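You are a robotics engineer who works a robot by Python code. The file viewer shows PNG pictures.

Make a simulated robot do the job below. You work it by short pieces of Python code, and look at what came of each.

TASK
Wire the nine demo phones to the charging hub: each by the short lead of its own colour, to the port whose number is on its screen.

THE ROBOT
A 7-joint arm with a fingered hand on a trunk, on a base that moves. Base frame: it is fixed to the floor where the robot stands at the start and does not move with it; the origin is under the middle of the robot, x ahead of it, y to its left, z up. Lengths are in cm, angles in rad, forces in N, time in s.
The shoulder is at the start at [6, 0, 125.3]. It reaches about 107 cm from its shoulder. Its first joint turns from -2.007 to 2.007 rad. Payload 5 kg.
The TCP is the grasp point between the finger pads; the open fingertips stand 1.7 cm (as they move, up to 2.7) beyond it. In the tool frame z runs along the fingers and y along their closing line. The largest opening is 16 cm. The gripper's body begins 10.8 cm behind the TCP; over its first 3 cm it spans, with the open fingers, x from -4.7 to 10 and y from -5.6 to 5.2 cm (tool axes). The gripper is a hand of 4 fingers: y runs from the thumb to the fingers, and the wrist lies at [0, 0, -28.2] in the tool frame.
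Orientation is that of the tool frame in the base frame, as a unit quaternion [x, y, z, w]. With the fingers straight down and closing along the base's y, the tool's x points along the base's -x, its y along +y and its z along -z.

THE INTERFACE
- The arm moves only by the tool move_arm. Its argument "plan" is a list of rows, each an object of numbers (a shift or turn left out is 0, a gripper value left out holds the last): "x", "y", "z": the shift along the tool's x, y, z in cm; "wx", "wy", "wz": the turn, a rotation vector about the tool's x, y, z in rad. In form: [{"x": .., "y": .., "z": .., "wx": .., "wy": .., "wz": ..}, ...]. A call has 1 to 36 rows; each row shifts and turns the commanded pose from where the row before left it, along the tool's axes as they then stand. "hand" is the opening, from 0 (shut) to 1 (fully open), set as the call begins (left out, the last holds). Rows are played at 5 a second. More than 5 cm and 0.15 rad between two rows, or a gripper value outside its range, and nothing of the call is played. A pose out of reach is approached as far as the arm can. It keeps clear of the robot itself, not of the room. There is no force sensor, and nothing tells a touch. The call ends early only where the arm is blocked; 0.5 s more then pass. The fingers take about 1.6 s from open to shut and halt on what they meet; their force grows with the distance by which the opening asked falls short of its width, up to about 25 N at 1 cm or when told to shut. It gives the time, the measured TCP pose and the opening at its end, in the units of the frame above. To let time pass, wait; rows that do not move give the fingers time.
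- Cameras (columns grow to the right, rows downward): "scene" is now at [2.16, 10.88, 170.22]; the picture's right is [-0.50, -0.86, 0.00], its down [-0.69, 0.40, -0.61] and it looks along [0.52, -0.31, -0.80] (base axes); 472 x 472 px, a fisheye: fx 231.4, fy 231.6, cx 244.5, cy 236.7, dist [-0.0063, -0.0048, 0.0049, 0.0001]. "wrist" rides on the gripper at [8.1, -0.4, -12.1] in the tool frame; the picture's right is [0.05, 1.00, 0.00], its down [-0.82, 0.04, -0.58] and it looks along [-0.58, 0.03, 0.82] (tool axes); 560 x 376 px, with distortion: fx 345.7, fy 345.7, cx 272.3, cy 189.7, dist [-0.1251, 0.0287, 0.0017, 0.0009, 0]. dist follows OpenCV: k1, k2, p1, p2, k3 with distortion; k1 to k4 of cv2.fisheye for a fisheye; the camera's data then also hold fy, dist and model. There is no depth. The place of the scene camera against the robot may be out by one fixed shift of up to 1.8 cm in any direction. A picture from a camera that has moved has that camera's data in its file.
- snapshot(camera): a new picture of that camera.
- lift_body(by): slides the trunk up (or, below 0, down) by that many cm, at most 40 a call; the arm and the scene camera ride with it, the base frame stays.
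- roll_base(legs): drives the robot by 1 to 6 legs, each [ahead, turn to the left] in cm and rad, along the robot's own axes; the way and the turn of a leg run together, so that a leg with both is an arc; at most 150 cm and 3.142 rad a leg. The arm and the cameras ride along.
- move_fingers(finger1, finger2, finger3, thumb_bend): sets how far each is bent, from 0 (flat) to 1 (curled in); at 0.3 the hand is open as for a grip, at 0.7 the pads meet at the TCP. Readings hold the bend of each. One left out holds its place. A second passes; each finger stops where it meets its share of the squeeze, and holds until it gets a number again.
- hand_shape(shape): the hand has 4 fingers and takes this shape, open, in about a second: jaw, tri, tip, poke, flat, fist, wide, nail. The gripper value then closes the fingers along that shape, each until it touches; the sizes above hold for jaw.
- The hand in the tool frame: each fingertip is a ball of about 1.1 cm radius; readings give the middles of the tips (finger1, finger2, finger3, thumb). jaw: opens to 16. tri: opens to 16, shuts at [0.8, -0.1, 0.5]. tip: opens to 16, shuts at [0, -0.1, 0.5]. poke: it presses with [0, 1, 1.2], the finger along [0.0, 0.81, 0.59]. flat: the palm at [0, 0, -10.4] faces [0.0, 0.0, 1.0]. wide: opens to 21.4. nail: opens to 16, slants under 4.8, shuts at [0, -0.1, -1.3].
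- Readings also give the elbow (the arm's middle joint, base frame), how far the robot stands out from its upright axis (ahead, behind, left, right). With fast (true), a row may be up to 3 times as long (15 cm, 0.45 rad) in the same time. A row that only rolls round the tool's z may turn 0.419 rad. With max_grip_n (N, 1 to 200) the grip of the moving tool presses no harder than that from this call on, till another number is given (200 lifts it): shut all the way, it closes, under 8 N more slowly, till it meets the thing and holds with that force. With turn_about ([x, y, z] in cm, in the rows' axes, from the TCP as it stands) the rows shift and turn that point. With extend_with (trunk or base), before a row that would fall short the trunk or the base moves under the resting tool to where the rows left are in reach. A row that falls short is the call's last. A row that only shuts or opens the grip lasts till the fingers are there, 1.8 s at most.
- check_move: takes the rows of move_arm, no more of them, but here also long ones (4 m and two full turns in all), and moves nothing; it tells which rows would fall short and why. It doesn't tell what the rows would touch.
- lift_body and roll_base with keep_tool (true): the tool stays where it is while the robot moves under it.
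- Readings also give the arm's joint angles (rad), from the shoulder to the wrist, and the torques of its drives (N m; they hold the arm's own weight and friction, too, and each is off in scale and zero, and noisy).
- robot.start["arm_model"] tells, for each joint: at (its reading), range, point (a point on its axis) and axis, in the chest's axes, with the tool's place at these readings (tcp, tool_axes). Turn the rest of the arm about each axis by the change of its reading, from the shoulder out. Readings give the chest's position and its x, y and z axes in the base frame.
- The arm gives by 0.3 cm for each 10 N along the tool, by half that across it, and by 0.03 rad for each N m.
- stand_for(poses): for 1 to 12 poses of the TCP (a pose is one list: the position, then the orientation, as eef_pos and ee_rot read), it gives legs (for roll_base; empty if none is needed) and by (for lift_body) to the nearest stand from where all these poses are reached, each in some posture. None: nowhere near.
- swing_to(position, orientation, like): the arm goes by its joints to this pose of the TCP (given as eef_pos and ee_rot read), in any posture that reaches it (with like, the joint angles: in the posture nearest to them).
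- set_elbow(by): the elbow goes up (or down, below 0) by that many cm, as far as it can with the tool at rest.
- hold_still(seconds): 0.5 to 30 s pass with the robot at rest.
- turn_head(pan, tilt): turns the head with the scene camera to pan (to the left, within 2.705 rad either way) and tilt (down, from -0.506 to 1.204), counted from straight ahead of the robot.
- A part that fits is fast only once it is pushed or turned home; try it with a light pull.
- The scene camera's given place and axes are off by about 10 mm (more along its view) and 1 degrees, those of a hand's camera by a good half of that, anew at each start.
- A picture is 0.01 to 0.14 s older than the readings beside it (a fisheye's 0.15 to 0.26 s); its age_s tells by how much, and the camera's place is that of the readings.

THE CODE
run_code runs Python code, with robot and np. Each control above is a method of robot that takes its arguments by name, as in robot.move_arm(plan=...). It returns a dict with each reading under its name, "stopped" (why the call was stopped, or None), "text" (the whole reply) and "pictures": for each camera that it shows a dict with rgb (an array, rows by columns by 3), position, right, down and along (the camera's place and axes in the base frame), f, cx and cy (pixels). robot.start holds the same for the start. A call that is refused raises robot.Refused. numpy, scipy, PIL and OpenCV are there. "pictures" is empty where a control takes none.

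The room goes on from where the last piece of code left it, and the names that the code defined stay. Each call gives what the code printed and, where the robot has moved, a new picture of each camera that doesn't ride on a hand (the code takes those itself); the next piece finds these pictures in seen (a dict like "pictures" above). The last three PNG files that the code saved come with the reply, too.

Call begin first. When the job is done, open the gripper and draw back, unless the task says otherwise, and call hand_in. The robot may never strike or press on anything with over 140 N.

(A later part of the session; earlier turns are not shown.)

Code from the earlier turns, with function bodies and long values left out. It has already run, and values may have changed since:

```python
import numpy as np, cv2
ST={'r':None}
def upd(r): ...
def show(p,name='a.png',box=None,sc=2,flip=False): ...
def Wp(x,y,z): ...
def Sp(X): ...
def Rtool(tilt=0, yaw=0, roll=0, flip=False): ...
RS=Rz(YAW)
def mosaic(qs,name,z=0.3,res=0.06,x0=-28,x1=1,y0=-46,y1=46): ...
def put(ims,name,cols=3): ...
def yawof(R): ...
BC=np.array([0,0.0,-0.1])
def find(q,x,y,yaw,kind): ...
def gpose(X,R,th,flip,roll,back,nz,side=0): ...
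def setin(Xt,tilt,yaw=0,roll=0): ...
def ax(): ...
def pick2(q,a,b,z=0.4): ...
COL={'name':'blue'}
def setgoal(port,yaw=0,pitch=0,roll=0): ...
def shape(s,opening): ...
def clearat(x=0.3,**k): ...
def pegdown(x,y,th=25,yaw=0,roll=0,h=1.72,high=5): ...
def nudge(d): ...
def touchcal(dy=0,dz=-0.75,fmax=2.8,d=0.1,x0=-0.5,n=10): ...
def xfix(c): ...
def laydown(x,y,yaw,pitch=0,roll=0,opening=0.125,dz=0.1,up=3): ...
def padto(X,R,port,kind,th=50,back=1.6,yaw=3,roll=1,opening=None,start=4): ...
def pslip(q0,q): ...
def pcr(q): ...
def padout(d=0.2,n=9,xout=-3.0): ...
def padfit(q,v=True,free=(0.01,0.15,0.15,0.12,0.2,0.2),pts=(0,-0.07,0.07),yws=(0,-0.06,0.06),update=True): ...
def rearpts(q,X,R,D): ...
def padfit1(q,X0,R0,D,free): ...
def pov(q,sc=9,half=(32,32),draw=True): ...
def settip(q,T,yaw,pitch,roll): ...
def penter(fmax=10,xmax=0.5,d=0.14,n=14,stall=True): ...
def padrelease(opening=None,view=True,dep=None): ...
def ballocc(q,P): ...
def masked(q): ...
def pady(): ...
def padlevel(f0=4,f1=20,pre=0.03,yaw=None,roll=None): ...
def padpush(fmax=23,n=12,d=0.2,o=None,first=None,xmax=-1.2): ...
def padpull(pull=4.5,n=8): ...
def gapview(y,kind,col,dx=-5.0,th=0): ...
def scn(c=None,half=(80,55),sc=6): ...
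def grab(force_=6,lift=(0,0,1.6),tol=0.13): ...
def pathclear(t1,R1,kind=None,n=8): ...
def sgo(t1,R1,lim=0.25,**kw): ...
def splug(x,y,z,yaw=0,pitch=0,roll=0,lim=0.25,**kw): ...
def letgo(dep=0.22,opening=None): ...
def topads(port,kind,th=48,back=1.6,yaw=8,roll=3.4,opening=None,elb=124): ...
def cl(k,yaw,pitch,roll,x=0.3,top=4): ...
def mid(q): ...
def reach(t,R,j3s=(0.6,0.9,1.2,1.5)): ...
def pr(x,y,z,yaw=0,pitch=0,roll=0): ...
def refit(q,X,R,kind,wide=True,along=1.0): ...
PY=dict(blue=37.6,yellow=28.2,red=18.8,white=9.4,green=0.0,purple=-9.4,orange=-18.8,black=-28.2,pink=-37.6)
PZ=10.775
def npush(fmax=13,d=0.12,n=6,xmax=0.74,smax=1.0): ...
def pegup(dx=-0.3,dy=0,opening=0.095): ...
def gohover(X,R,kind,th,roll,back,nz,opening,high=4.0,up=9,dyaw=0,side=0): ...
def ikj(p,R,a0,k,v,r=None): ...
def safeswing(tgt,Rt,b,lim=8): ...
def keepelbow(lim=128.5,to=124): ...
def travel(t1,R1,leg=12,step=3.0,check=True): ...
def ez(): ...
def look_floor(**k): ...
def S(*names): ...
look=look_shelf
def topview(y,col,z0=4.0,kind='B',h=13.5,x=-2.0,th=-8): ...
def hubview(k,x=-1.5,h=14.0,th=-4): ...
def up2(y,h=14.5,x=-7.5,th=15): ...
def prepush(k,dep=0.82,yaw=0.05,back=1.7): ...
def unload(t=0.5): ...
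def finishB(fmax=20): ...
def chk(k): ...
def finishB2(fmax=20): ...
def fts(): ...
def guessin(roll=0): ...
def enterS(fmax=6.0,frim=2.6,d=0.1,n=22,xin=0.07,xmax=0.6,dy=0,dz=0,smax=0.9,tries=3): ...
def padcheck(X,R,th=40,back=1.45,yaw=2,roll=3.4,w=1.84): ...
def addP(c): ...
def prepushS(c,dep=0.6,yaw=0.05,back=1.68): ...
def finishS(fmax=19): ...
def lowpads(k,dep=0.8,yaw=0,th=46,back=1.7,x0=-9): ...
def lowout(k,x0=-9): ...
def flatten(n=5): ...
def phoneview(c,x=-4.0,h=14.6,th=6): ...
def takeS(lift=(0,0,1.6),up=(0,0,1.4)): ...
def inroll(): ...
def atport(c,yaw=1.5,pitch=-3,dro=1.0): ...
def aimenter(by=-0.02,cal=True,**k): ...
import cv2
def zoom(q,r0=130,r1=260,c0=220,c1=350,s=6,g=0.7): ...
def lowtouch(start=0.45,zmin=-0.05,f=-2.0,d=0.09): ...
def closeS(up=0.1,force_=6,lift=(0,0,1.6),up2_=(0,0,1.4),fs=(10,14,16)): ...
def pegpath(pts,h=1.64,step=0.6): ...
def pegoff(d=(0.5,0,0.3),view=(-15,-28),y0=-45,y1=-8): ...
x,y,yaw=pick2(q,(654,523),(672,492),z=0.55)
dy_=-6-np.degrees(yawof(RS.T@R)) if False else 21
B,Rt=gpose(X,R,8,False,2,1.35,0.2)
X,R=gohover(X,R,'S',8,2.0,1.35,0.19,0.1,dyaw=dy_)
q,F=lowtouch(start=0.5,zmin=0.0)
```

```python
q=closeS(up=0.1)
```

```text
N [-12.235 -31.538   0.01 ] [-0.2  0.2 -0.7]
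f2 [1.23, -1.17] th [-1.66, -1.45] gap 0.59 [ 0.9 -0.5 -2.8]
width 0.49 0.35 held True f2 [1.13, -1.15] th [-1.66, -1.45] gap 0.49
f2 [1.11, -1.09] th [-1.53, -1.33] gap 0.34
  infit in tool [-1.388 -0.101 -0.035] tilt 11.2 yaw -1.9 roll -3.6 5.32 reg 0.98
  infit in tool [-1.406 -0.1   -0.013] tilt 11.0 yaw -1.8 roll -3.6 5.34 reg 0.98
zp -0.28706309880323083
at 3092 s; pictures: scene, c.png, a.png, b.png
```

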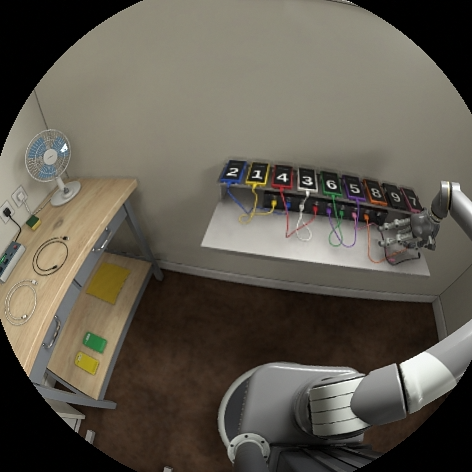

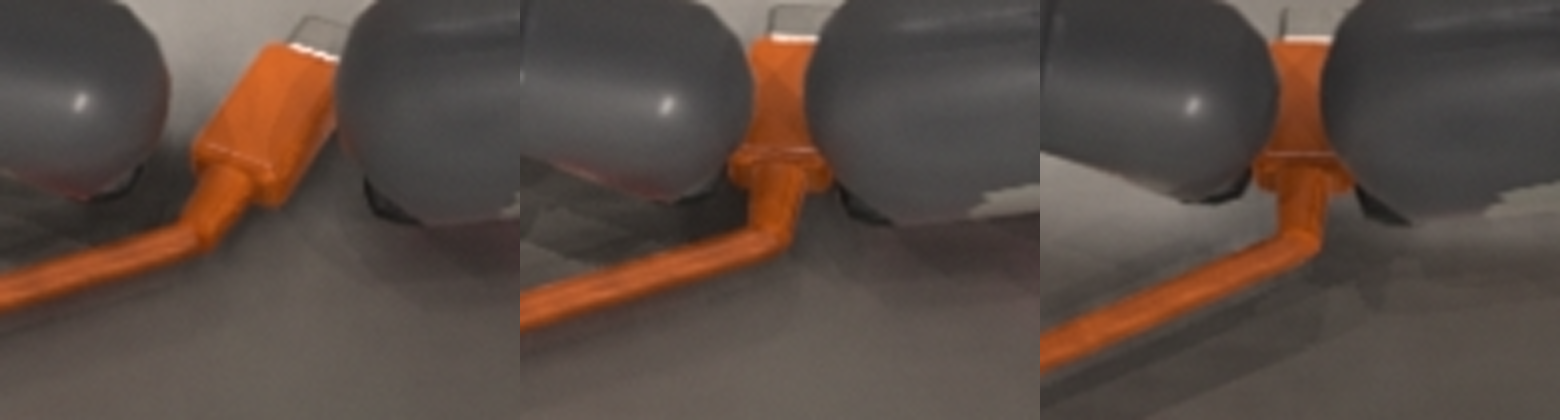

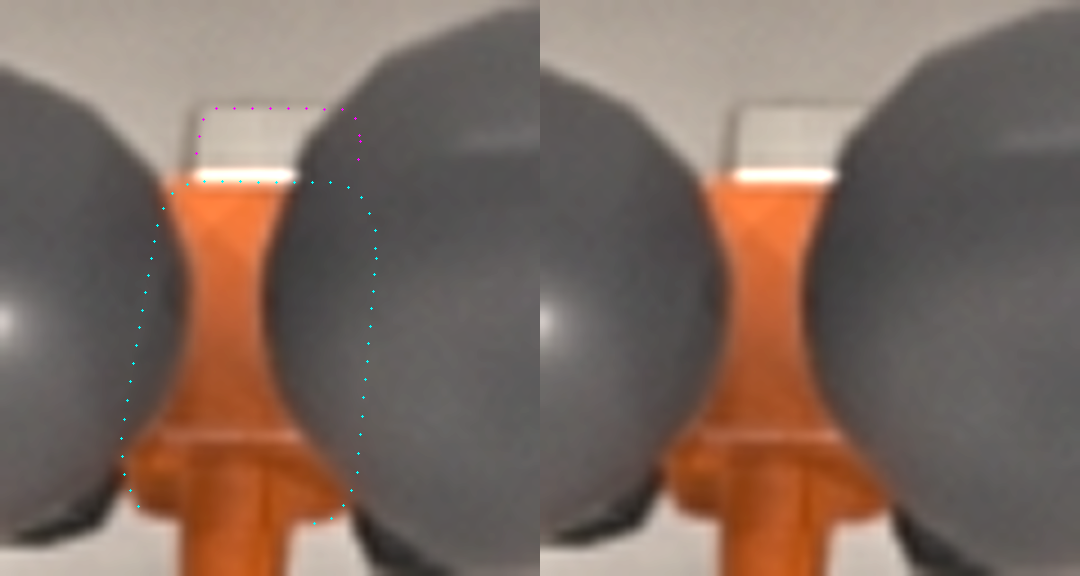

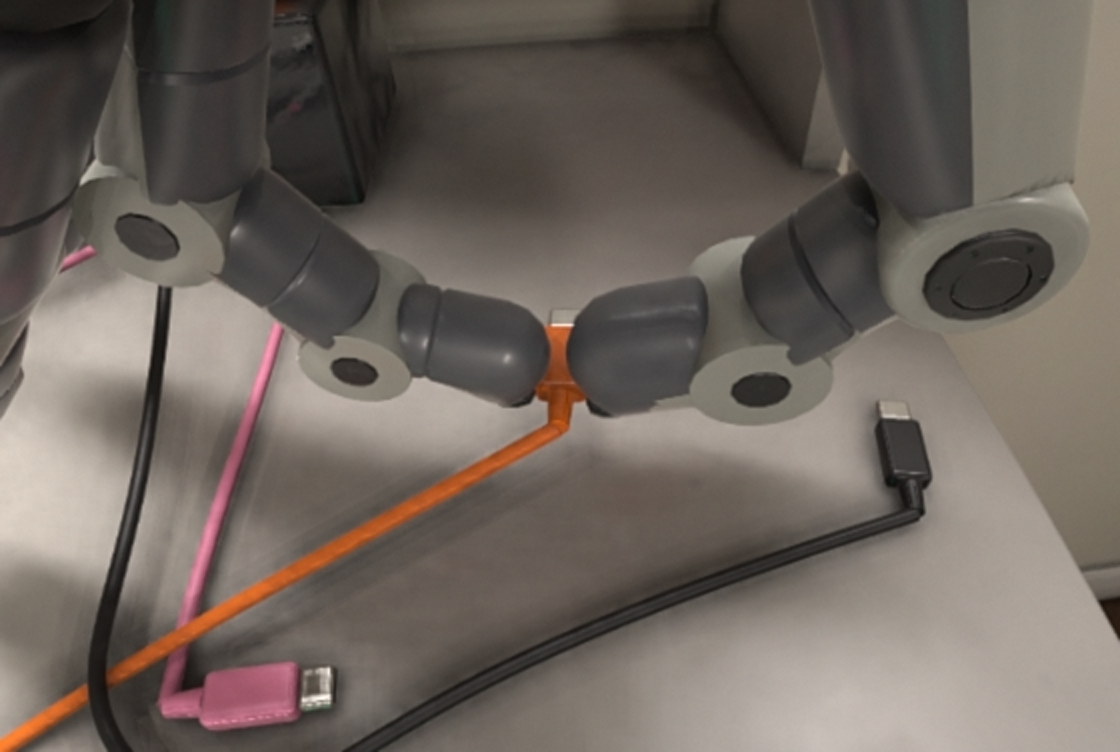

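```python
splug(-11.5,-30,8,-5,-3,0); q1=look()
splug(-11.5,-26,13.5,-2,-3,0); q2=look()
splug(-11,-20.5,14.5,1,-3,0); q3=look(); print(fts(),ST['r']['joint angles'])
show(q2,'a.png',flip=True); show(q3,'b.png',flip=True)
s=robot.snapshot(camera='scene')['pictures']['scene']['rgb']
put([cv2.resize(s[170:290,330:450],None,fx=8,fy=8,interpolation=cv2.INTER_CUBIC)],'c.png')
```

```text
f2 [1.11, -1.09] th [-1.53, -1.33] gap 0.34 [1.459, 0.827, 1.573, 1.634, -1.239, 1.518, -1.894]
at 3095 s; pictures: scene, a.png, b.png, c.png
```

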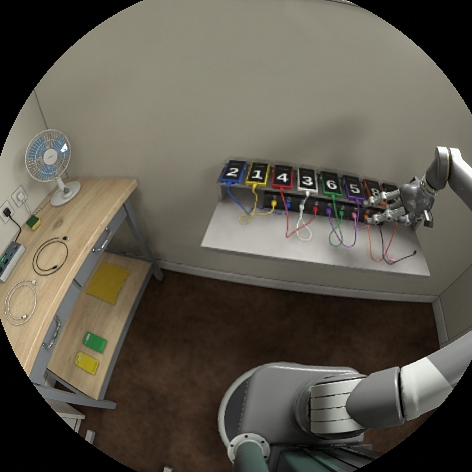

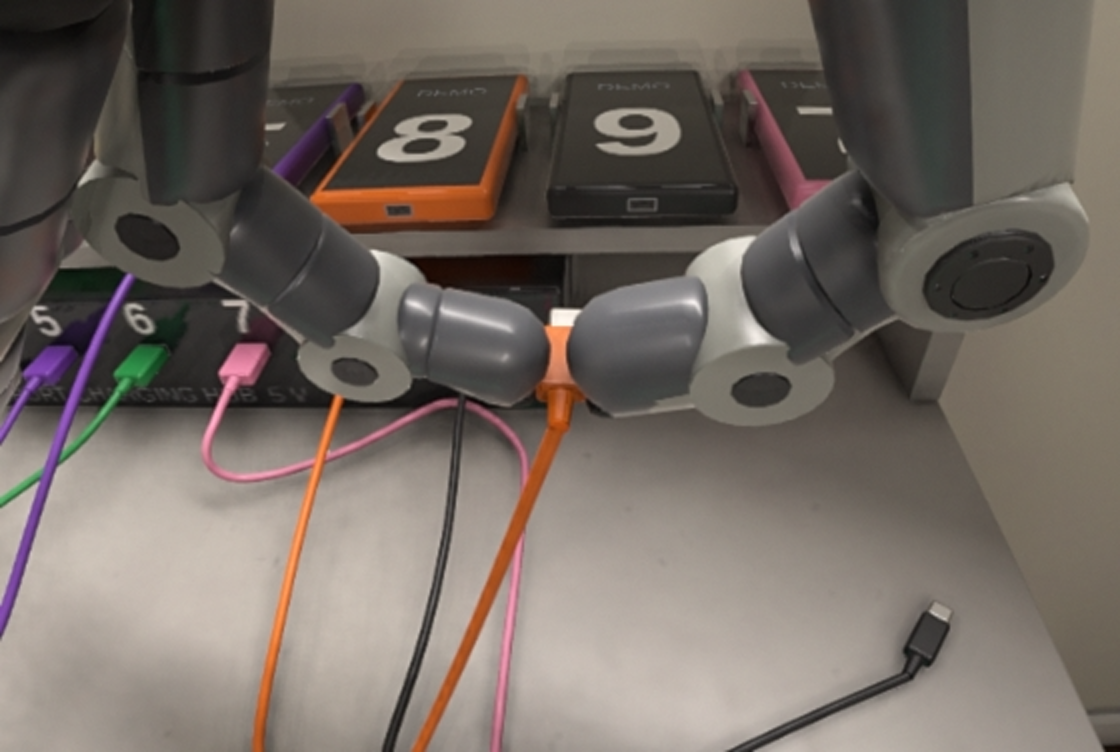

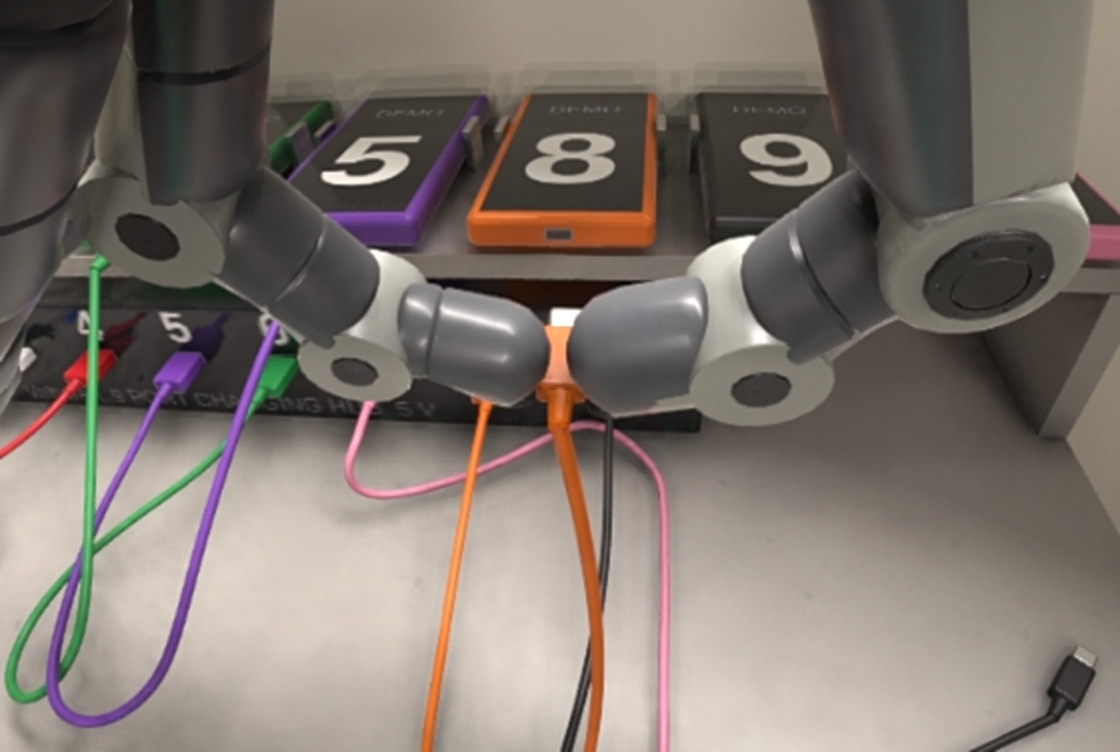

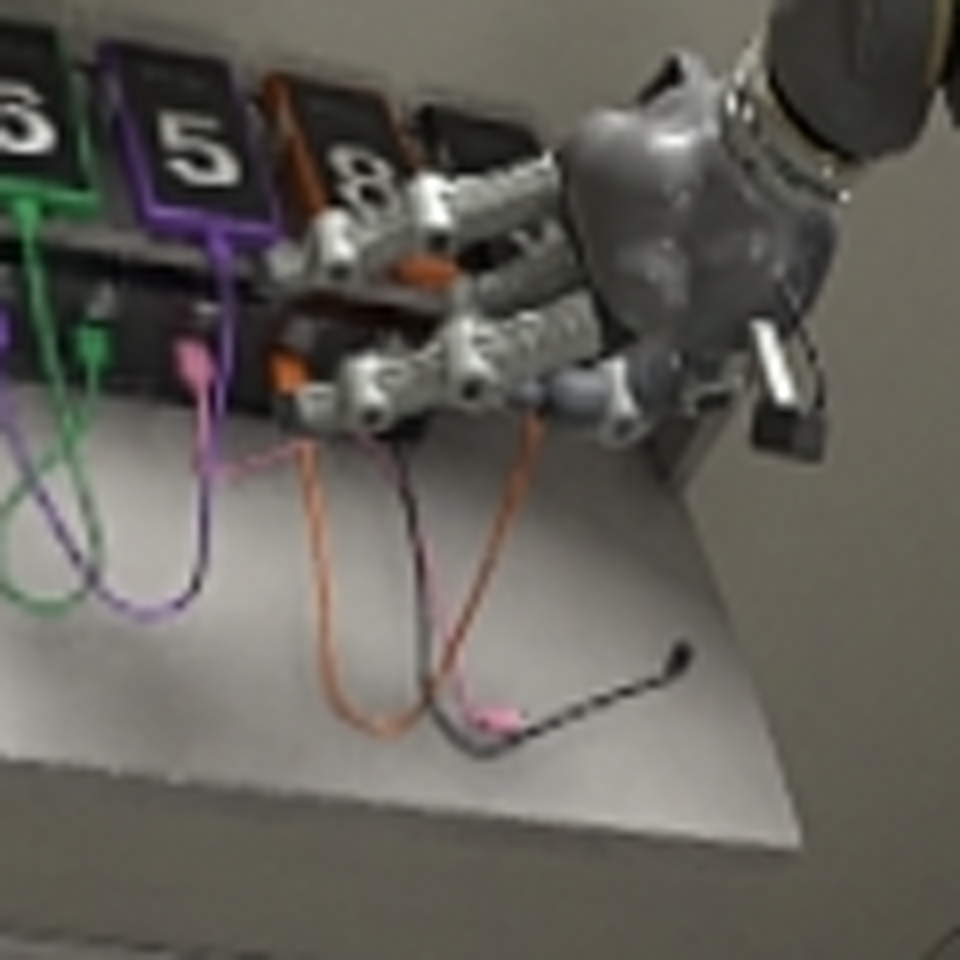

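```python
splug(-5.5,PY['orange'],13.5,1,-3,0); q=atport('orange',yaw=1.0,dro=3.7)
```

```text
roll 0.1 [(0.75, 'f3', 'phones'), (0.9, 'thtip', 'phones'), (0.96, 'th', 'phones'), (1.15, 'f2tip', 'phones')]
  infit in tool [-1.398 -0.081 -0.043] tilt 9.2 yaw -1.3 roll -1.5 5.31 reg 0.92
4 pos [ -3.214 -18.704  11.064] yaw 1.7 pitch(down+) -5.3 roll 2.1 f2 [1.11, -1.09] th [-1.53, -1.33] gap 0.34 2.47 [1.19, 0.908, 1.41, 1.457, -1.304, 1.492, -1.848]
at 3096 s; pictures: scene, a.png, b.png
```

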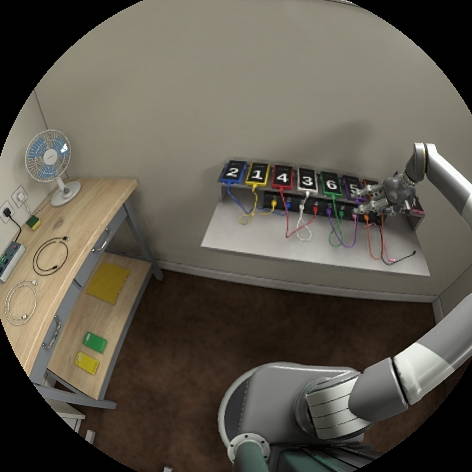

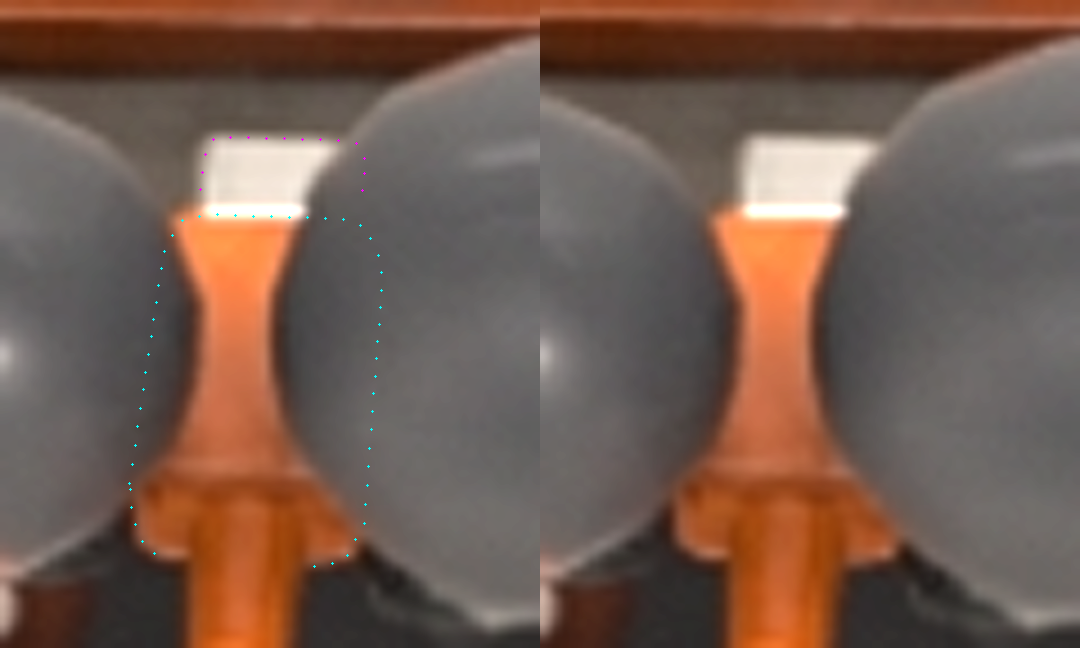

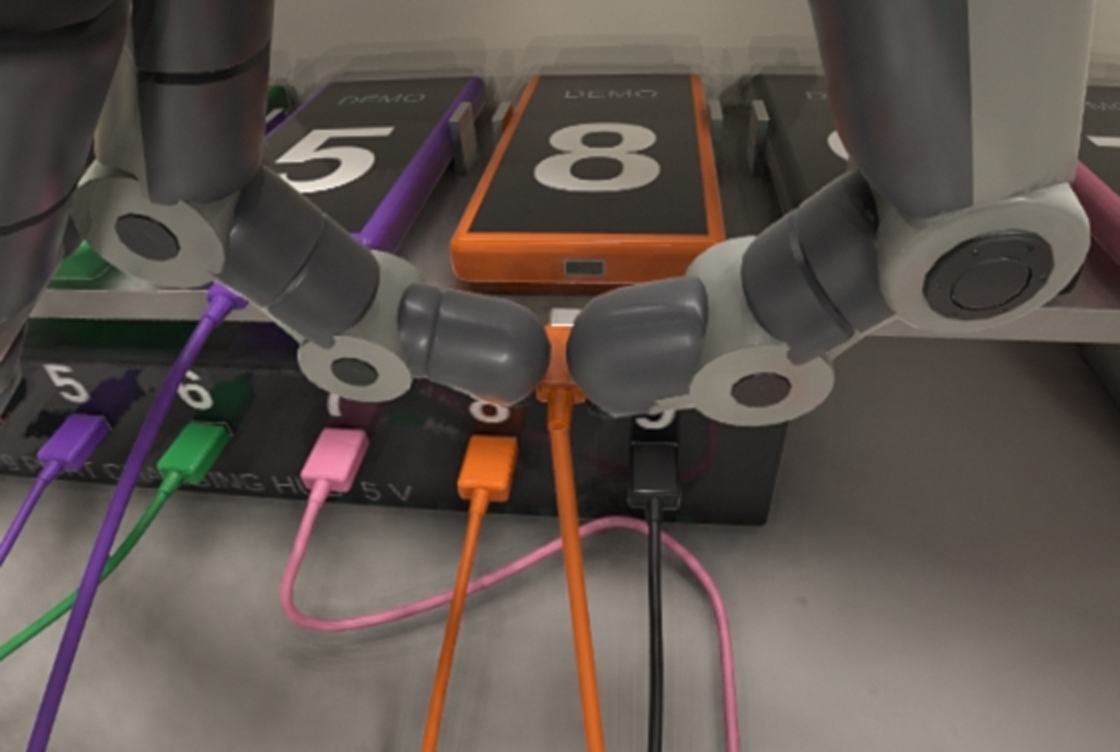

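```python
print(ST['r']['fingertips'],ST['r']['bend'])
setin([-1.40,-0.085,-0.03],10.0,-1.3,-2.4); setgoal((PY['orange'],PZ),1.0,-3,0.4); print(clearat(0.25)[:4]); r_=aimenter(); print(r_)
```

```text
[[3.0, 12.16, -1.21], [0.02, 1.11, -1.09], [-3.06, 12.65, -1.57], [0.03, -1.53, -1.33]] [0.03, 0.74, 0.01, 0.6]
[(0.52, 'f3', 'phones'), (0.88, 'thtip', 'phones'), (0.99, 'th', 'phones'), (1.11, 'f2tip', 'phones')]
 touch lm 8 tip [ -0.364 -19.931  10.776] corner -0.353 F [ 0.  -0.1 -0.2] f3 0.7
 touch lm 9 tip [ -0.247 -19.936  10.762] corner -0.237 F [ 0.1  0.1 -0.3] f3 0.67
 touch lm 9 tip [ -0.101 -20.046  10.846] corner -0.090 F [-0.2  0.1 -0.2] f3 0.76
 touch lm 8 tip [ -0.075 -20.032  10.816] corner -0.064 F [2.3 0.1 0. ] f3 0.73
  xfix in tool [-1.452 -0.082  0.031] tilt 10.0 yaw -1.3 roll -2.4 zp -0.22
  servo 0 lm 8 tip [ -0.812 -18.991  10.652] rot [-0.  -0.4 -0.3]
  servo 1 lm 6 tip [ -0.241 -18.702  10.743] rot [-0.1 -0.4 -0.4]
  servo 2 lm 7 tip [ -0.292 -18.737  10.761] rot [-0.1 -0.4 -0.3]
  servo 3 lm 7 tip [ -0.341 -18.816  10.831] rot [ 0.  -0.4 -0.3]
  servo 4 lm 7 tip [ -0.219 -18.862  10.719] rot [ 0.  -0.4 -0.3]
  servo 5 lm 6 tip [ -0.339 -18.802  10.795] rot [ 0.  -0.5 -0.3]
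 enter lm 7 tip [ -0.245 -18.831  10.882] F [ 0.   0.4 -0.3] slip [-0.  0.  1.] f3 0.84 gap 0.34
 enter lm 7 tip [ -0.104 -18.742  10.744] F [-0.8 -0.1  1.1] slip [-0.  0.  1.] f3 0.69 gap 0.34
 enter lm 7 tip [ -0.007 -18.861  10.758] F [ 1.1 -0.5  0.2] slip [-0.   0.1  1. ] f3 0.71 gap 0.34
 enter lm 7 tip [  0.039 -18.871  10.749] F [ 2.3 -0.1  0.5] slip [-0.  0.  1.] f3 0.69 gap 0.34
 enter lm 7 tip [  0.125 -18.862  10.739] F [ 4.4 -0.2  1.4] slip [-0.   0.1  1. ] f3 0.69 gap 0.34
 enter lm 7 tip [  0.164 -18.858  10.802] F [6.2 0.4 2.6] slip [ 0.  -0.1  0.9] f3 0.75 gap 0.34
in
in
at 3110 s; pictures: scene, a.png, b.png
```

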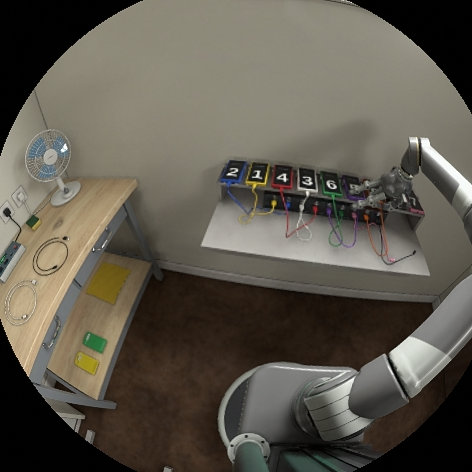

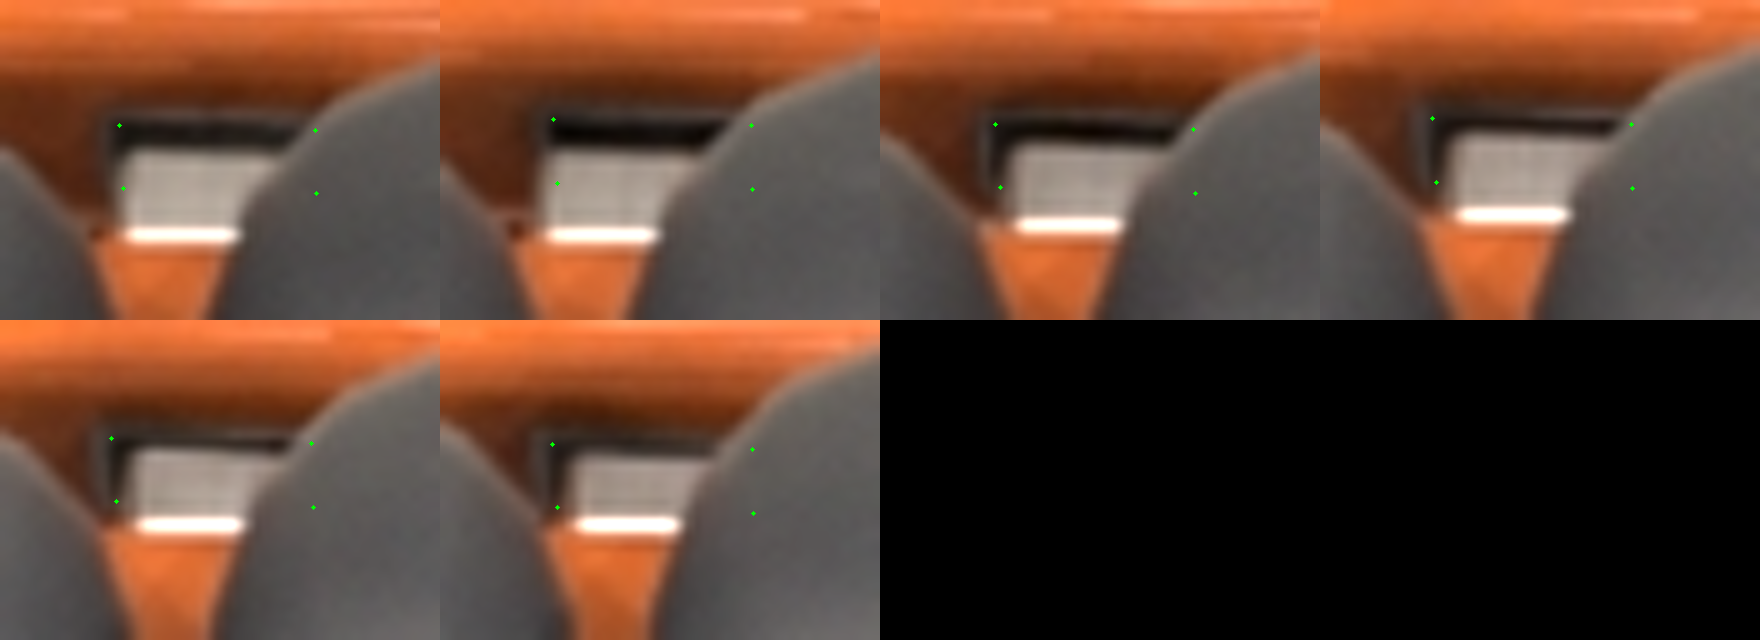

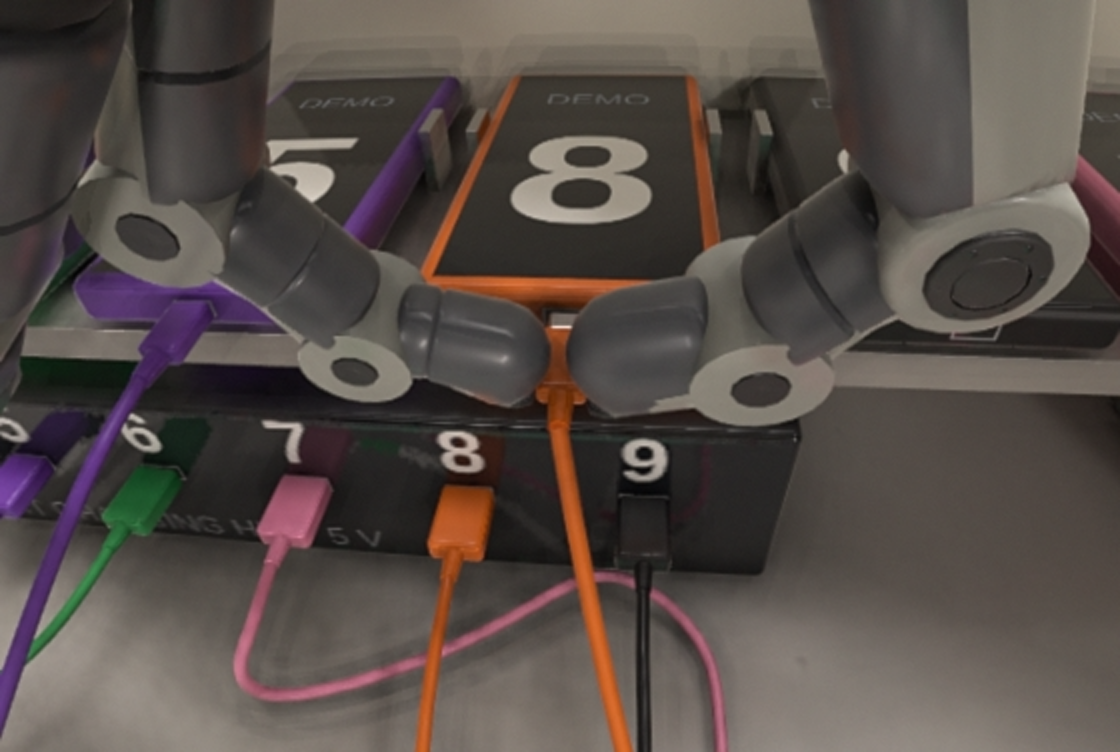

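```python
q=nudge((0.09,0,-0.03)); X,R=letgo(0.18); print(padcheck(X,R,back=1.62))
```

```text
nudge (0.09, 0, -0.03) lm 7 tip [  0.299 -18.847  10.799] F [6.8 1.1 1.1] slip [-0.  -2.5  0.8] f3 0.74
hang depth 0.19 pos [ -0.53  -18.838  10.72 ] yaw 2.7 pitch(down+) -5.4 roll -0.5 3.2
[[(0.93, 'thtip', 'phones'), (1.1, 'f2tip', 'phones')], [(1.7, 'thtip', 'phones'), (1.87, 'f2tip', 'phones')], [(3.93, 'thtip', 'phones'), (4.14, 'f2tip', 'phones')]]
at 3113 s; pictures: scene, a.png, b.png
```

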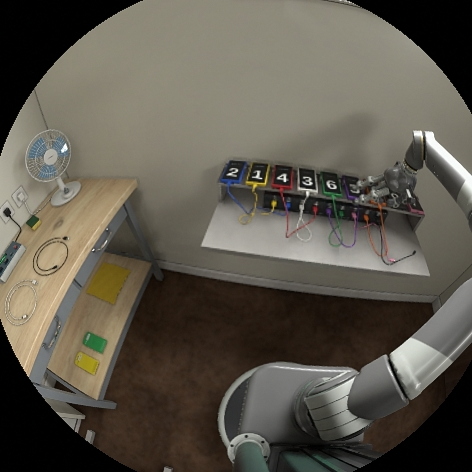

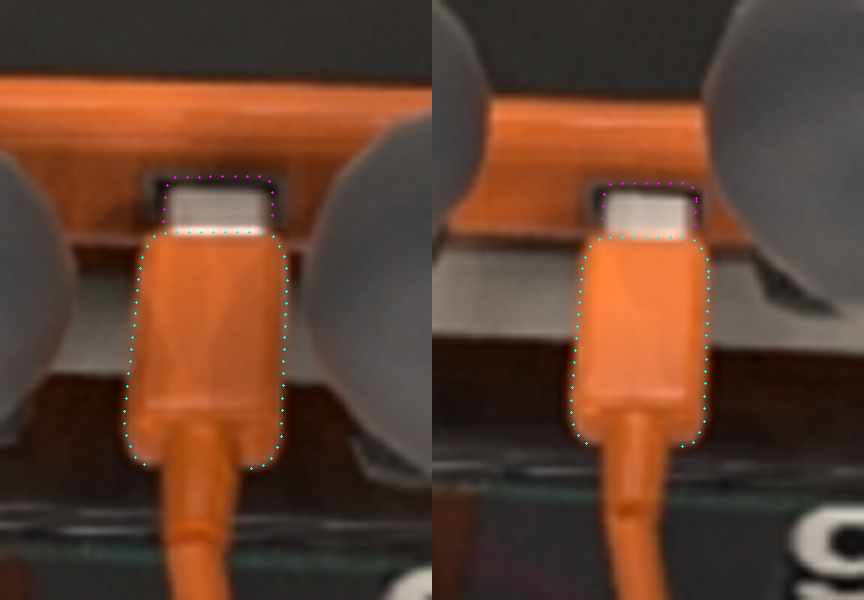

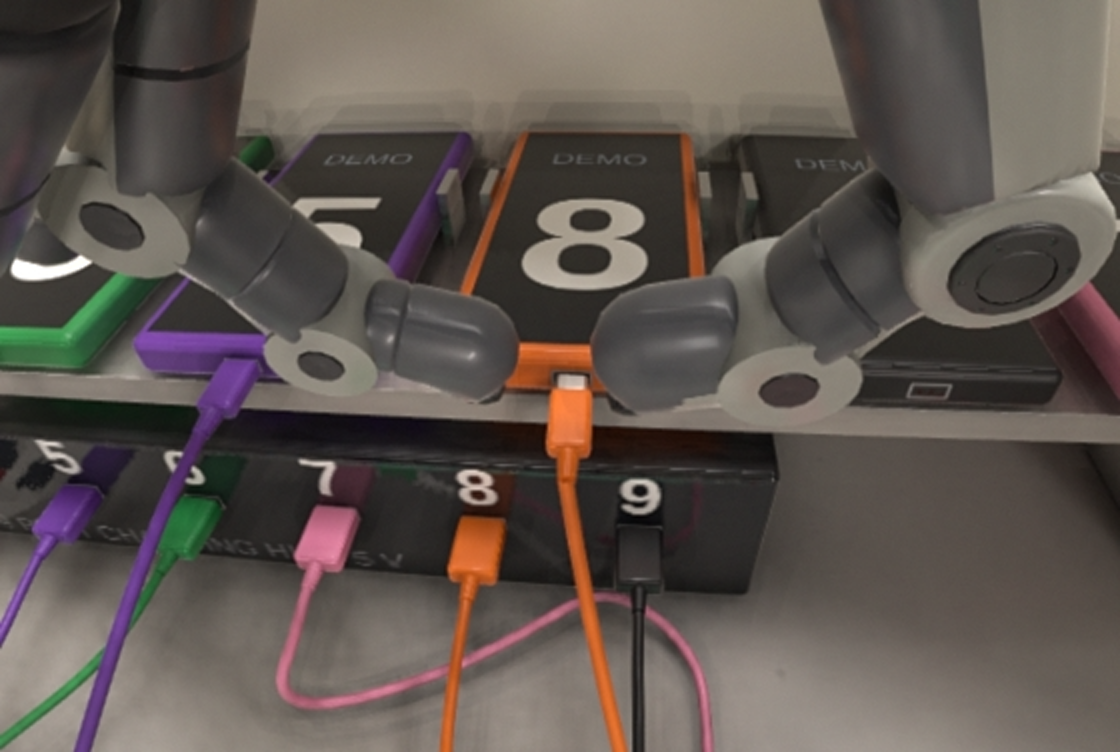

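```python
topads((PY['orange'],PZ),'S',th=40,back=1.62,yaw=2,roll=3.4,elb=126)
```

```text
hang depth 0.19 pos [ -0.523 -18.833  10.722] yaw 2.7 pitch(down+) -5.4 roll 0.5 2.95
[(0.92, 'thtip', 'phones'), (1.09, 'f2tip', 'phones'), (1.71, 'thtip', 'upper'), (1.91, 'f2tip', 'upper')]
pads at [ -2.122 -18.934  10.474] err [-0.01 -0.02  0.09] lm 10 F [-2.5 -0.5  2.2] [1.471, 0.963, 1.562, 1.827, -1.421, 0.869, -1.389]
at 3123 s; pictures: scene, a.png, b.png
```

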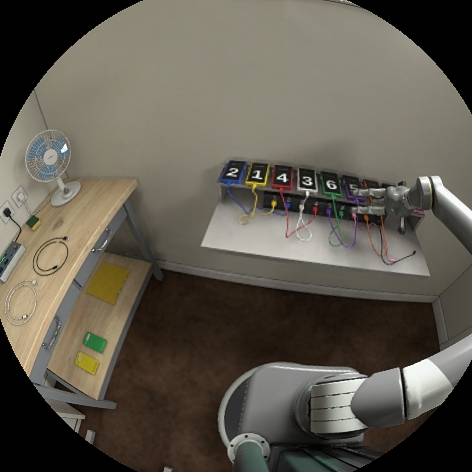

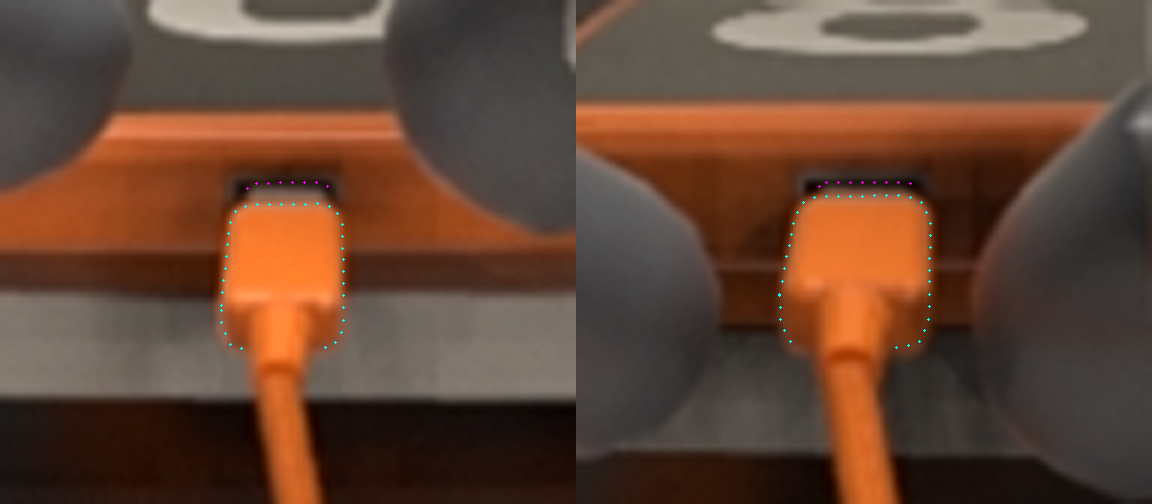

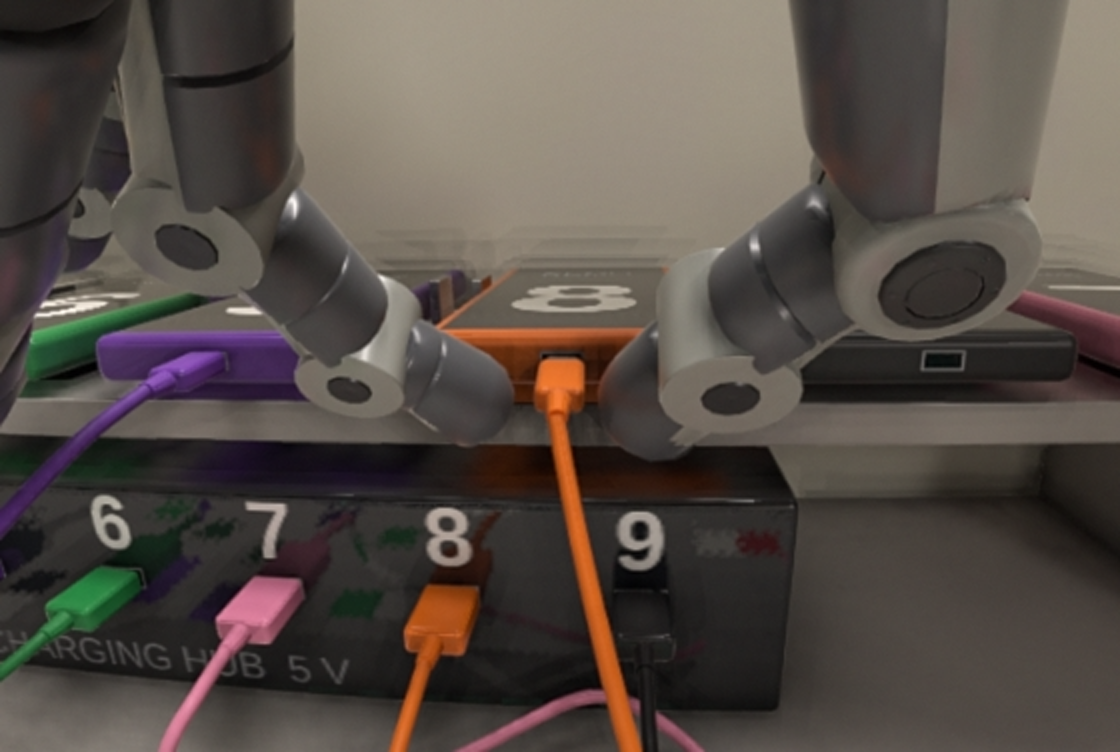

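```python
r_=finishS(fmax=18); addP('orange')
```

```text
shut [ -2.14  -18.92   10.481] 0.72 level [ -2.123 -18.857  10.792] 0.64 F [1.3 1.1 0.4] [0.01, 0.69, 0.03, 0.68] 0.01
 push lm 10 [ -2.083 -18.812  10.779] F [ 5.1  2.2 -0. ] slip [ 0.5 -0.3  1. ] f3 2.95
 push lm 10 [ -2.042 -18.806  10.857] F [ 8.9  1.9 -0.2] slip [0.6 0.1 1. ] f3 2.99
 push lm 10 [ -1.907 -18.788  10.74 ] F [10.3  2.2  1. ] slip [ 0.9 -1.   1. ] f3 2.84
 push lm 10 [ -1.861 -18.776  10.758] F [12.   2.5  0.7] slip [ 1.1 -1.   1. ] f3 2.83
 push lm 10 [ -1.608 -18.822  10.749] F [11.4  1.3 -0.2] slip [ 1. -1.  1.] f3 2.74
 push lm 9 [ -1.442 -18.832  10.74 ] F [12.2  1.6  0.9] slip [ 0.8 -1.1  1. ] f3 2.67
 push lm 10 [ -1.43  -18.844  10.786] F [14.1  1.7  2.2] slip [ 0.7 -0.7  1. ] f3 2.72
 push lm 10 [ -1.398 -18.86   10.781] F [20.2  2.   0.4] slip [ 1.  -0.8  1. ] f3 2.7
 unload [ 1.2  0.4 -0.7]
hang depth 0.73 pos [  0.006 -18.767  10.785] yaw -0.6 pitch(down+) -0.9 roll 0.1 1.11
at 3137 s; pictures: scene, c.png, a.png, b.png
```

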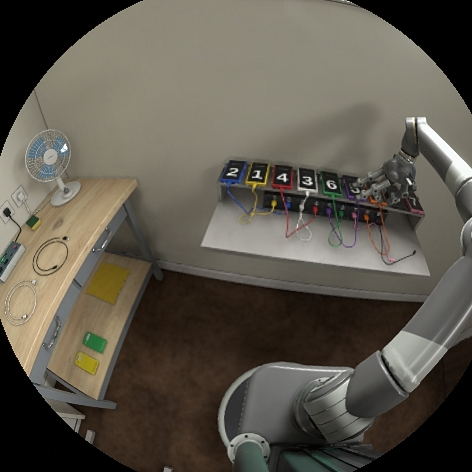

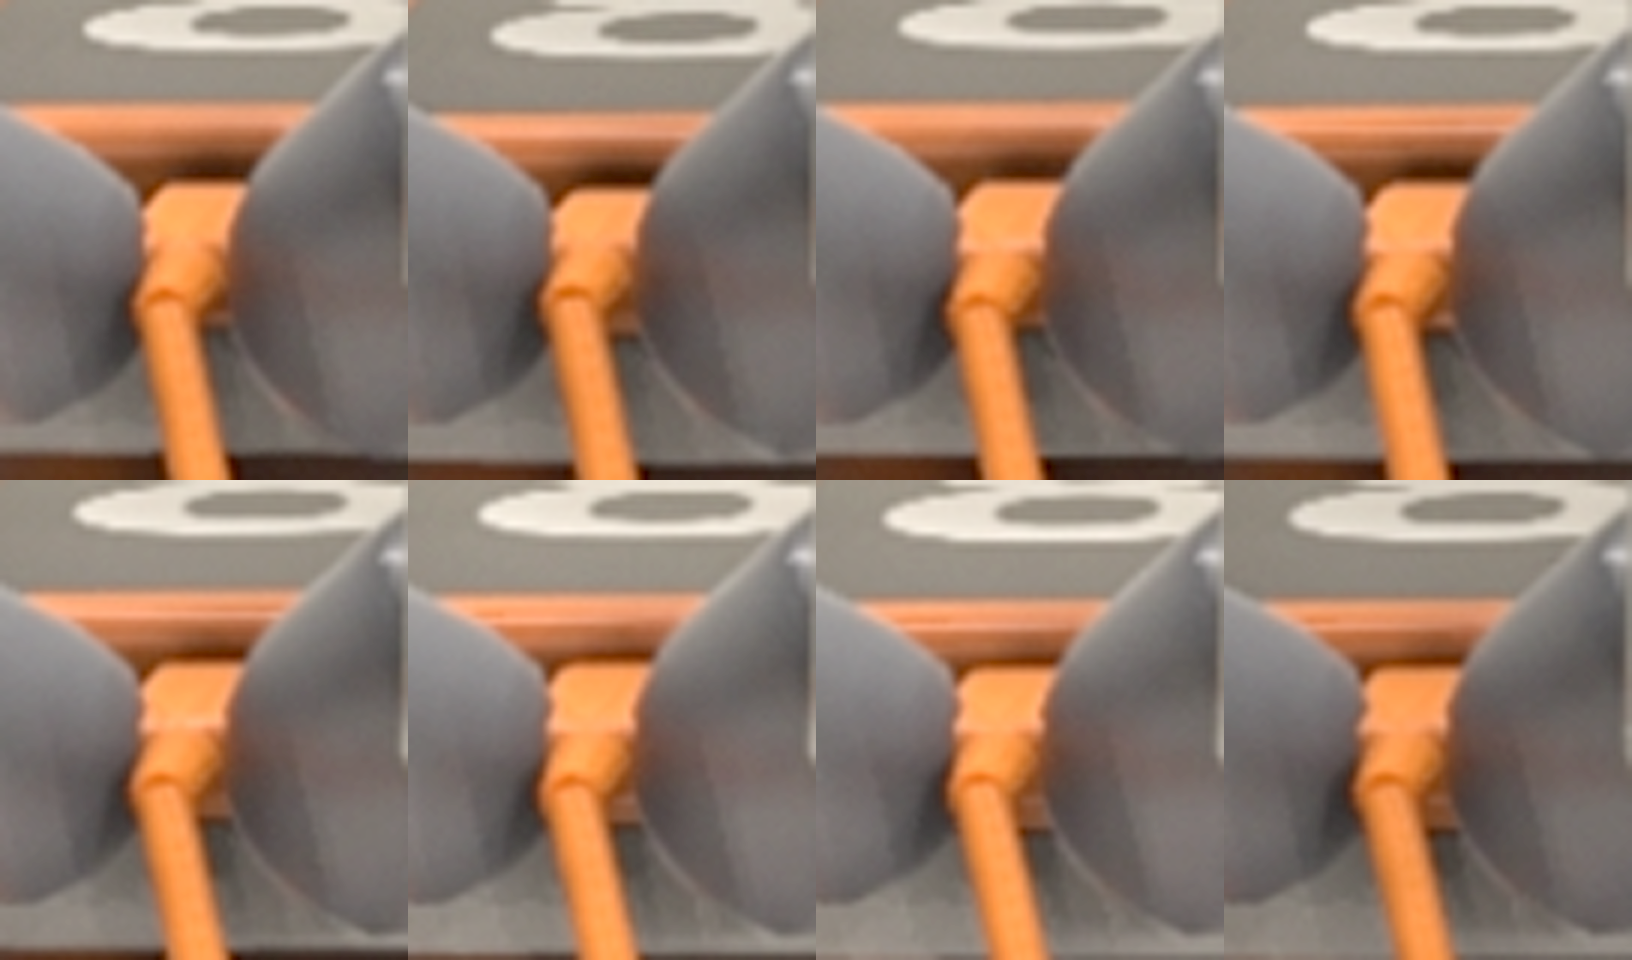

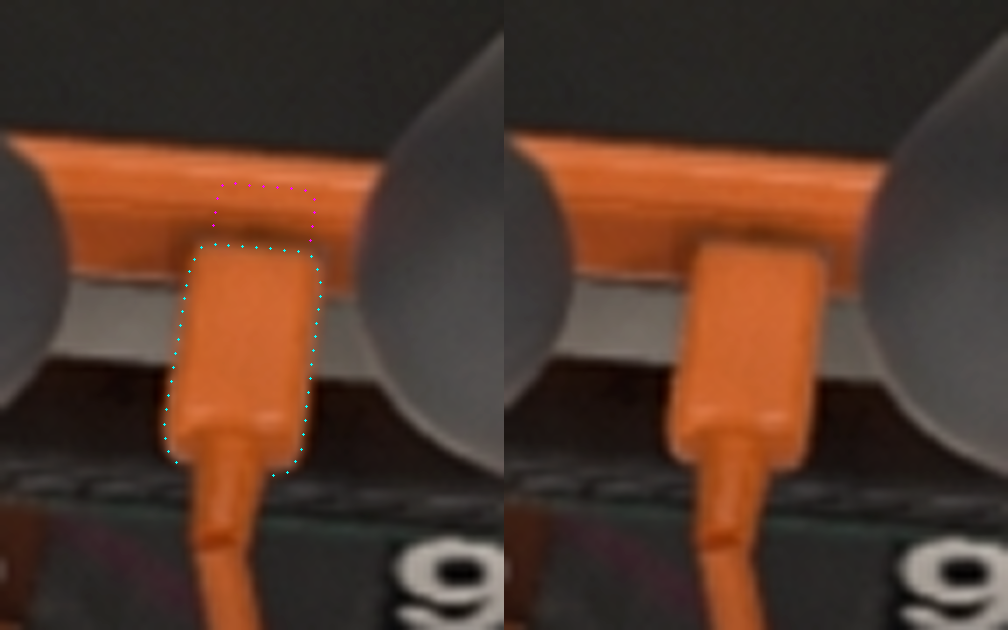

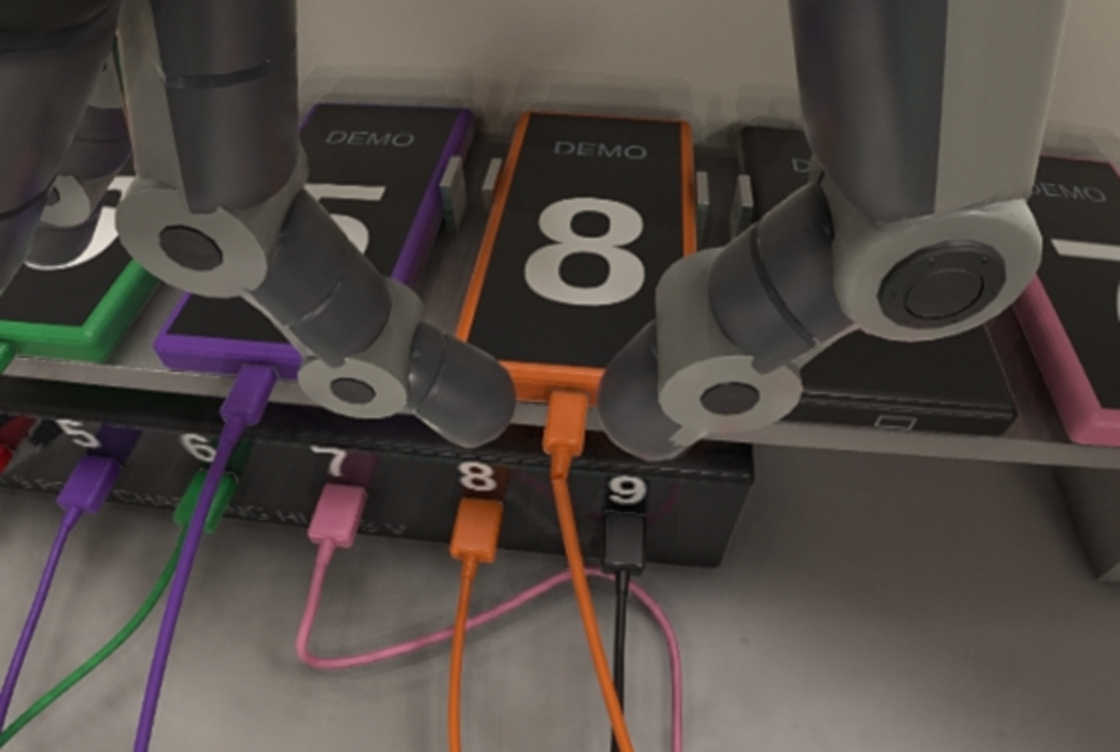

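```python
up2(-21,h=16.5)
travel(*(lambda B,Rt:(B-Rt@BC,Rt))(Wp(-15,-28,16),Rtool(-0.05,0,0)),step=2.5); upd(robot.hand_shape(shape='wide')); q=look(); mosaic([q],'a.png',res=0.035,x0=-25,x1=1,y0=-45,y1=-8); show(q,'b.png',flip=True); print(ST['r']['joint angles'],q['nlm'])
```

```text
[1.204, 0.737, 1.208, 1.283, -1.323, 1.96, -2.283] 5
at 3141 s; pictures: scene, a.png, b.png
```

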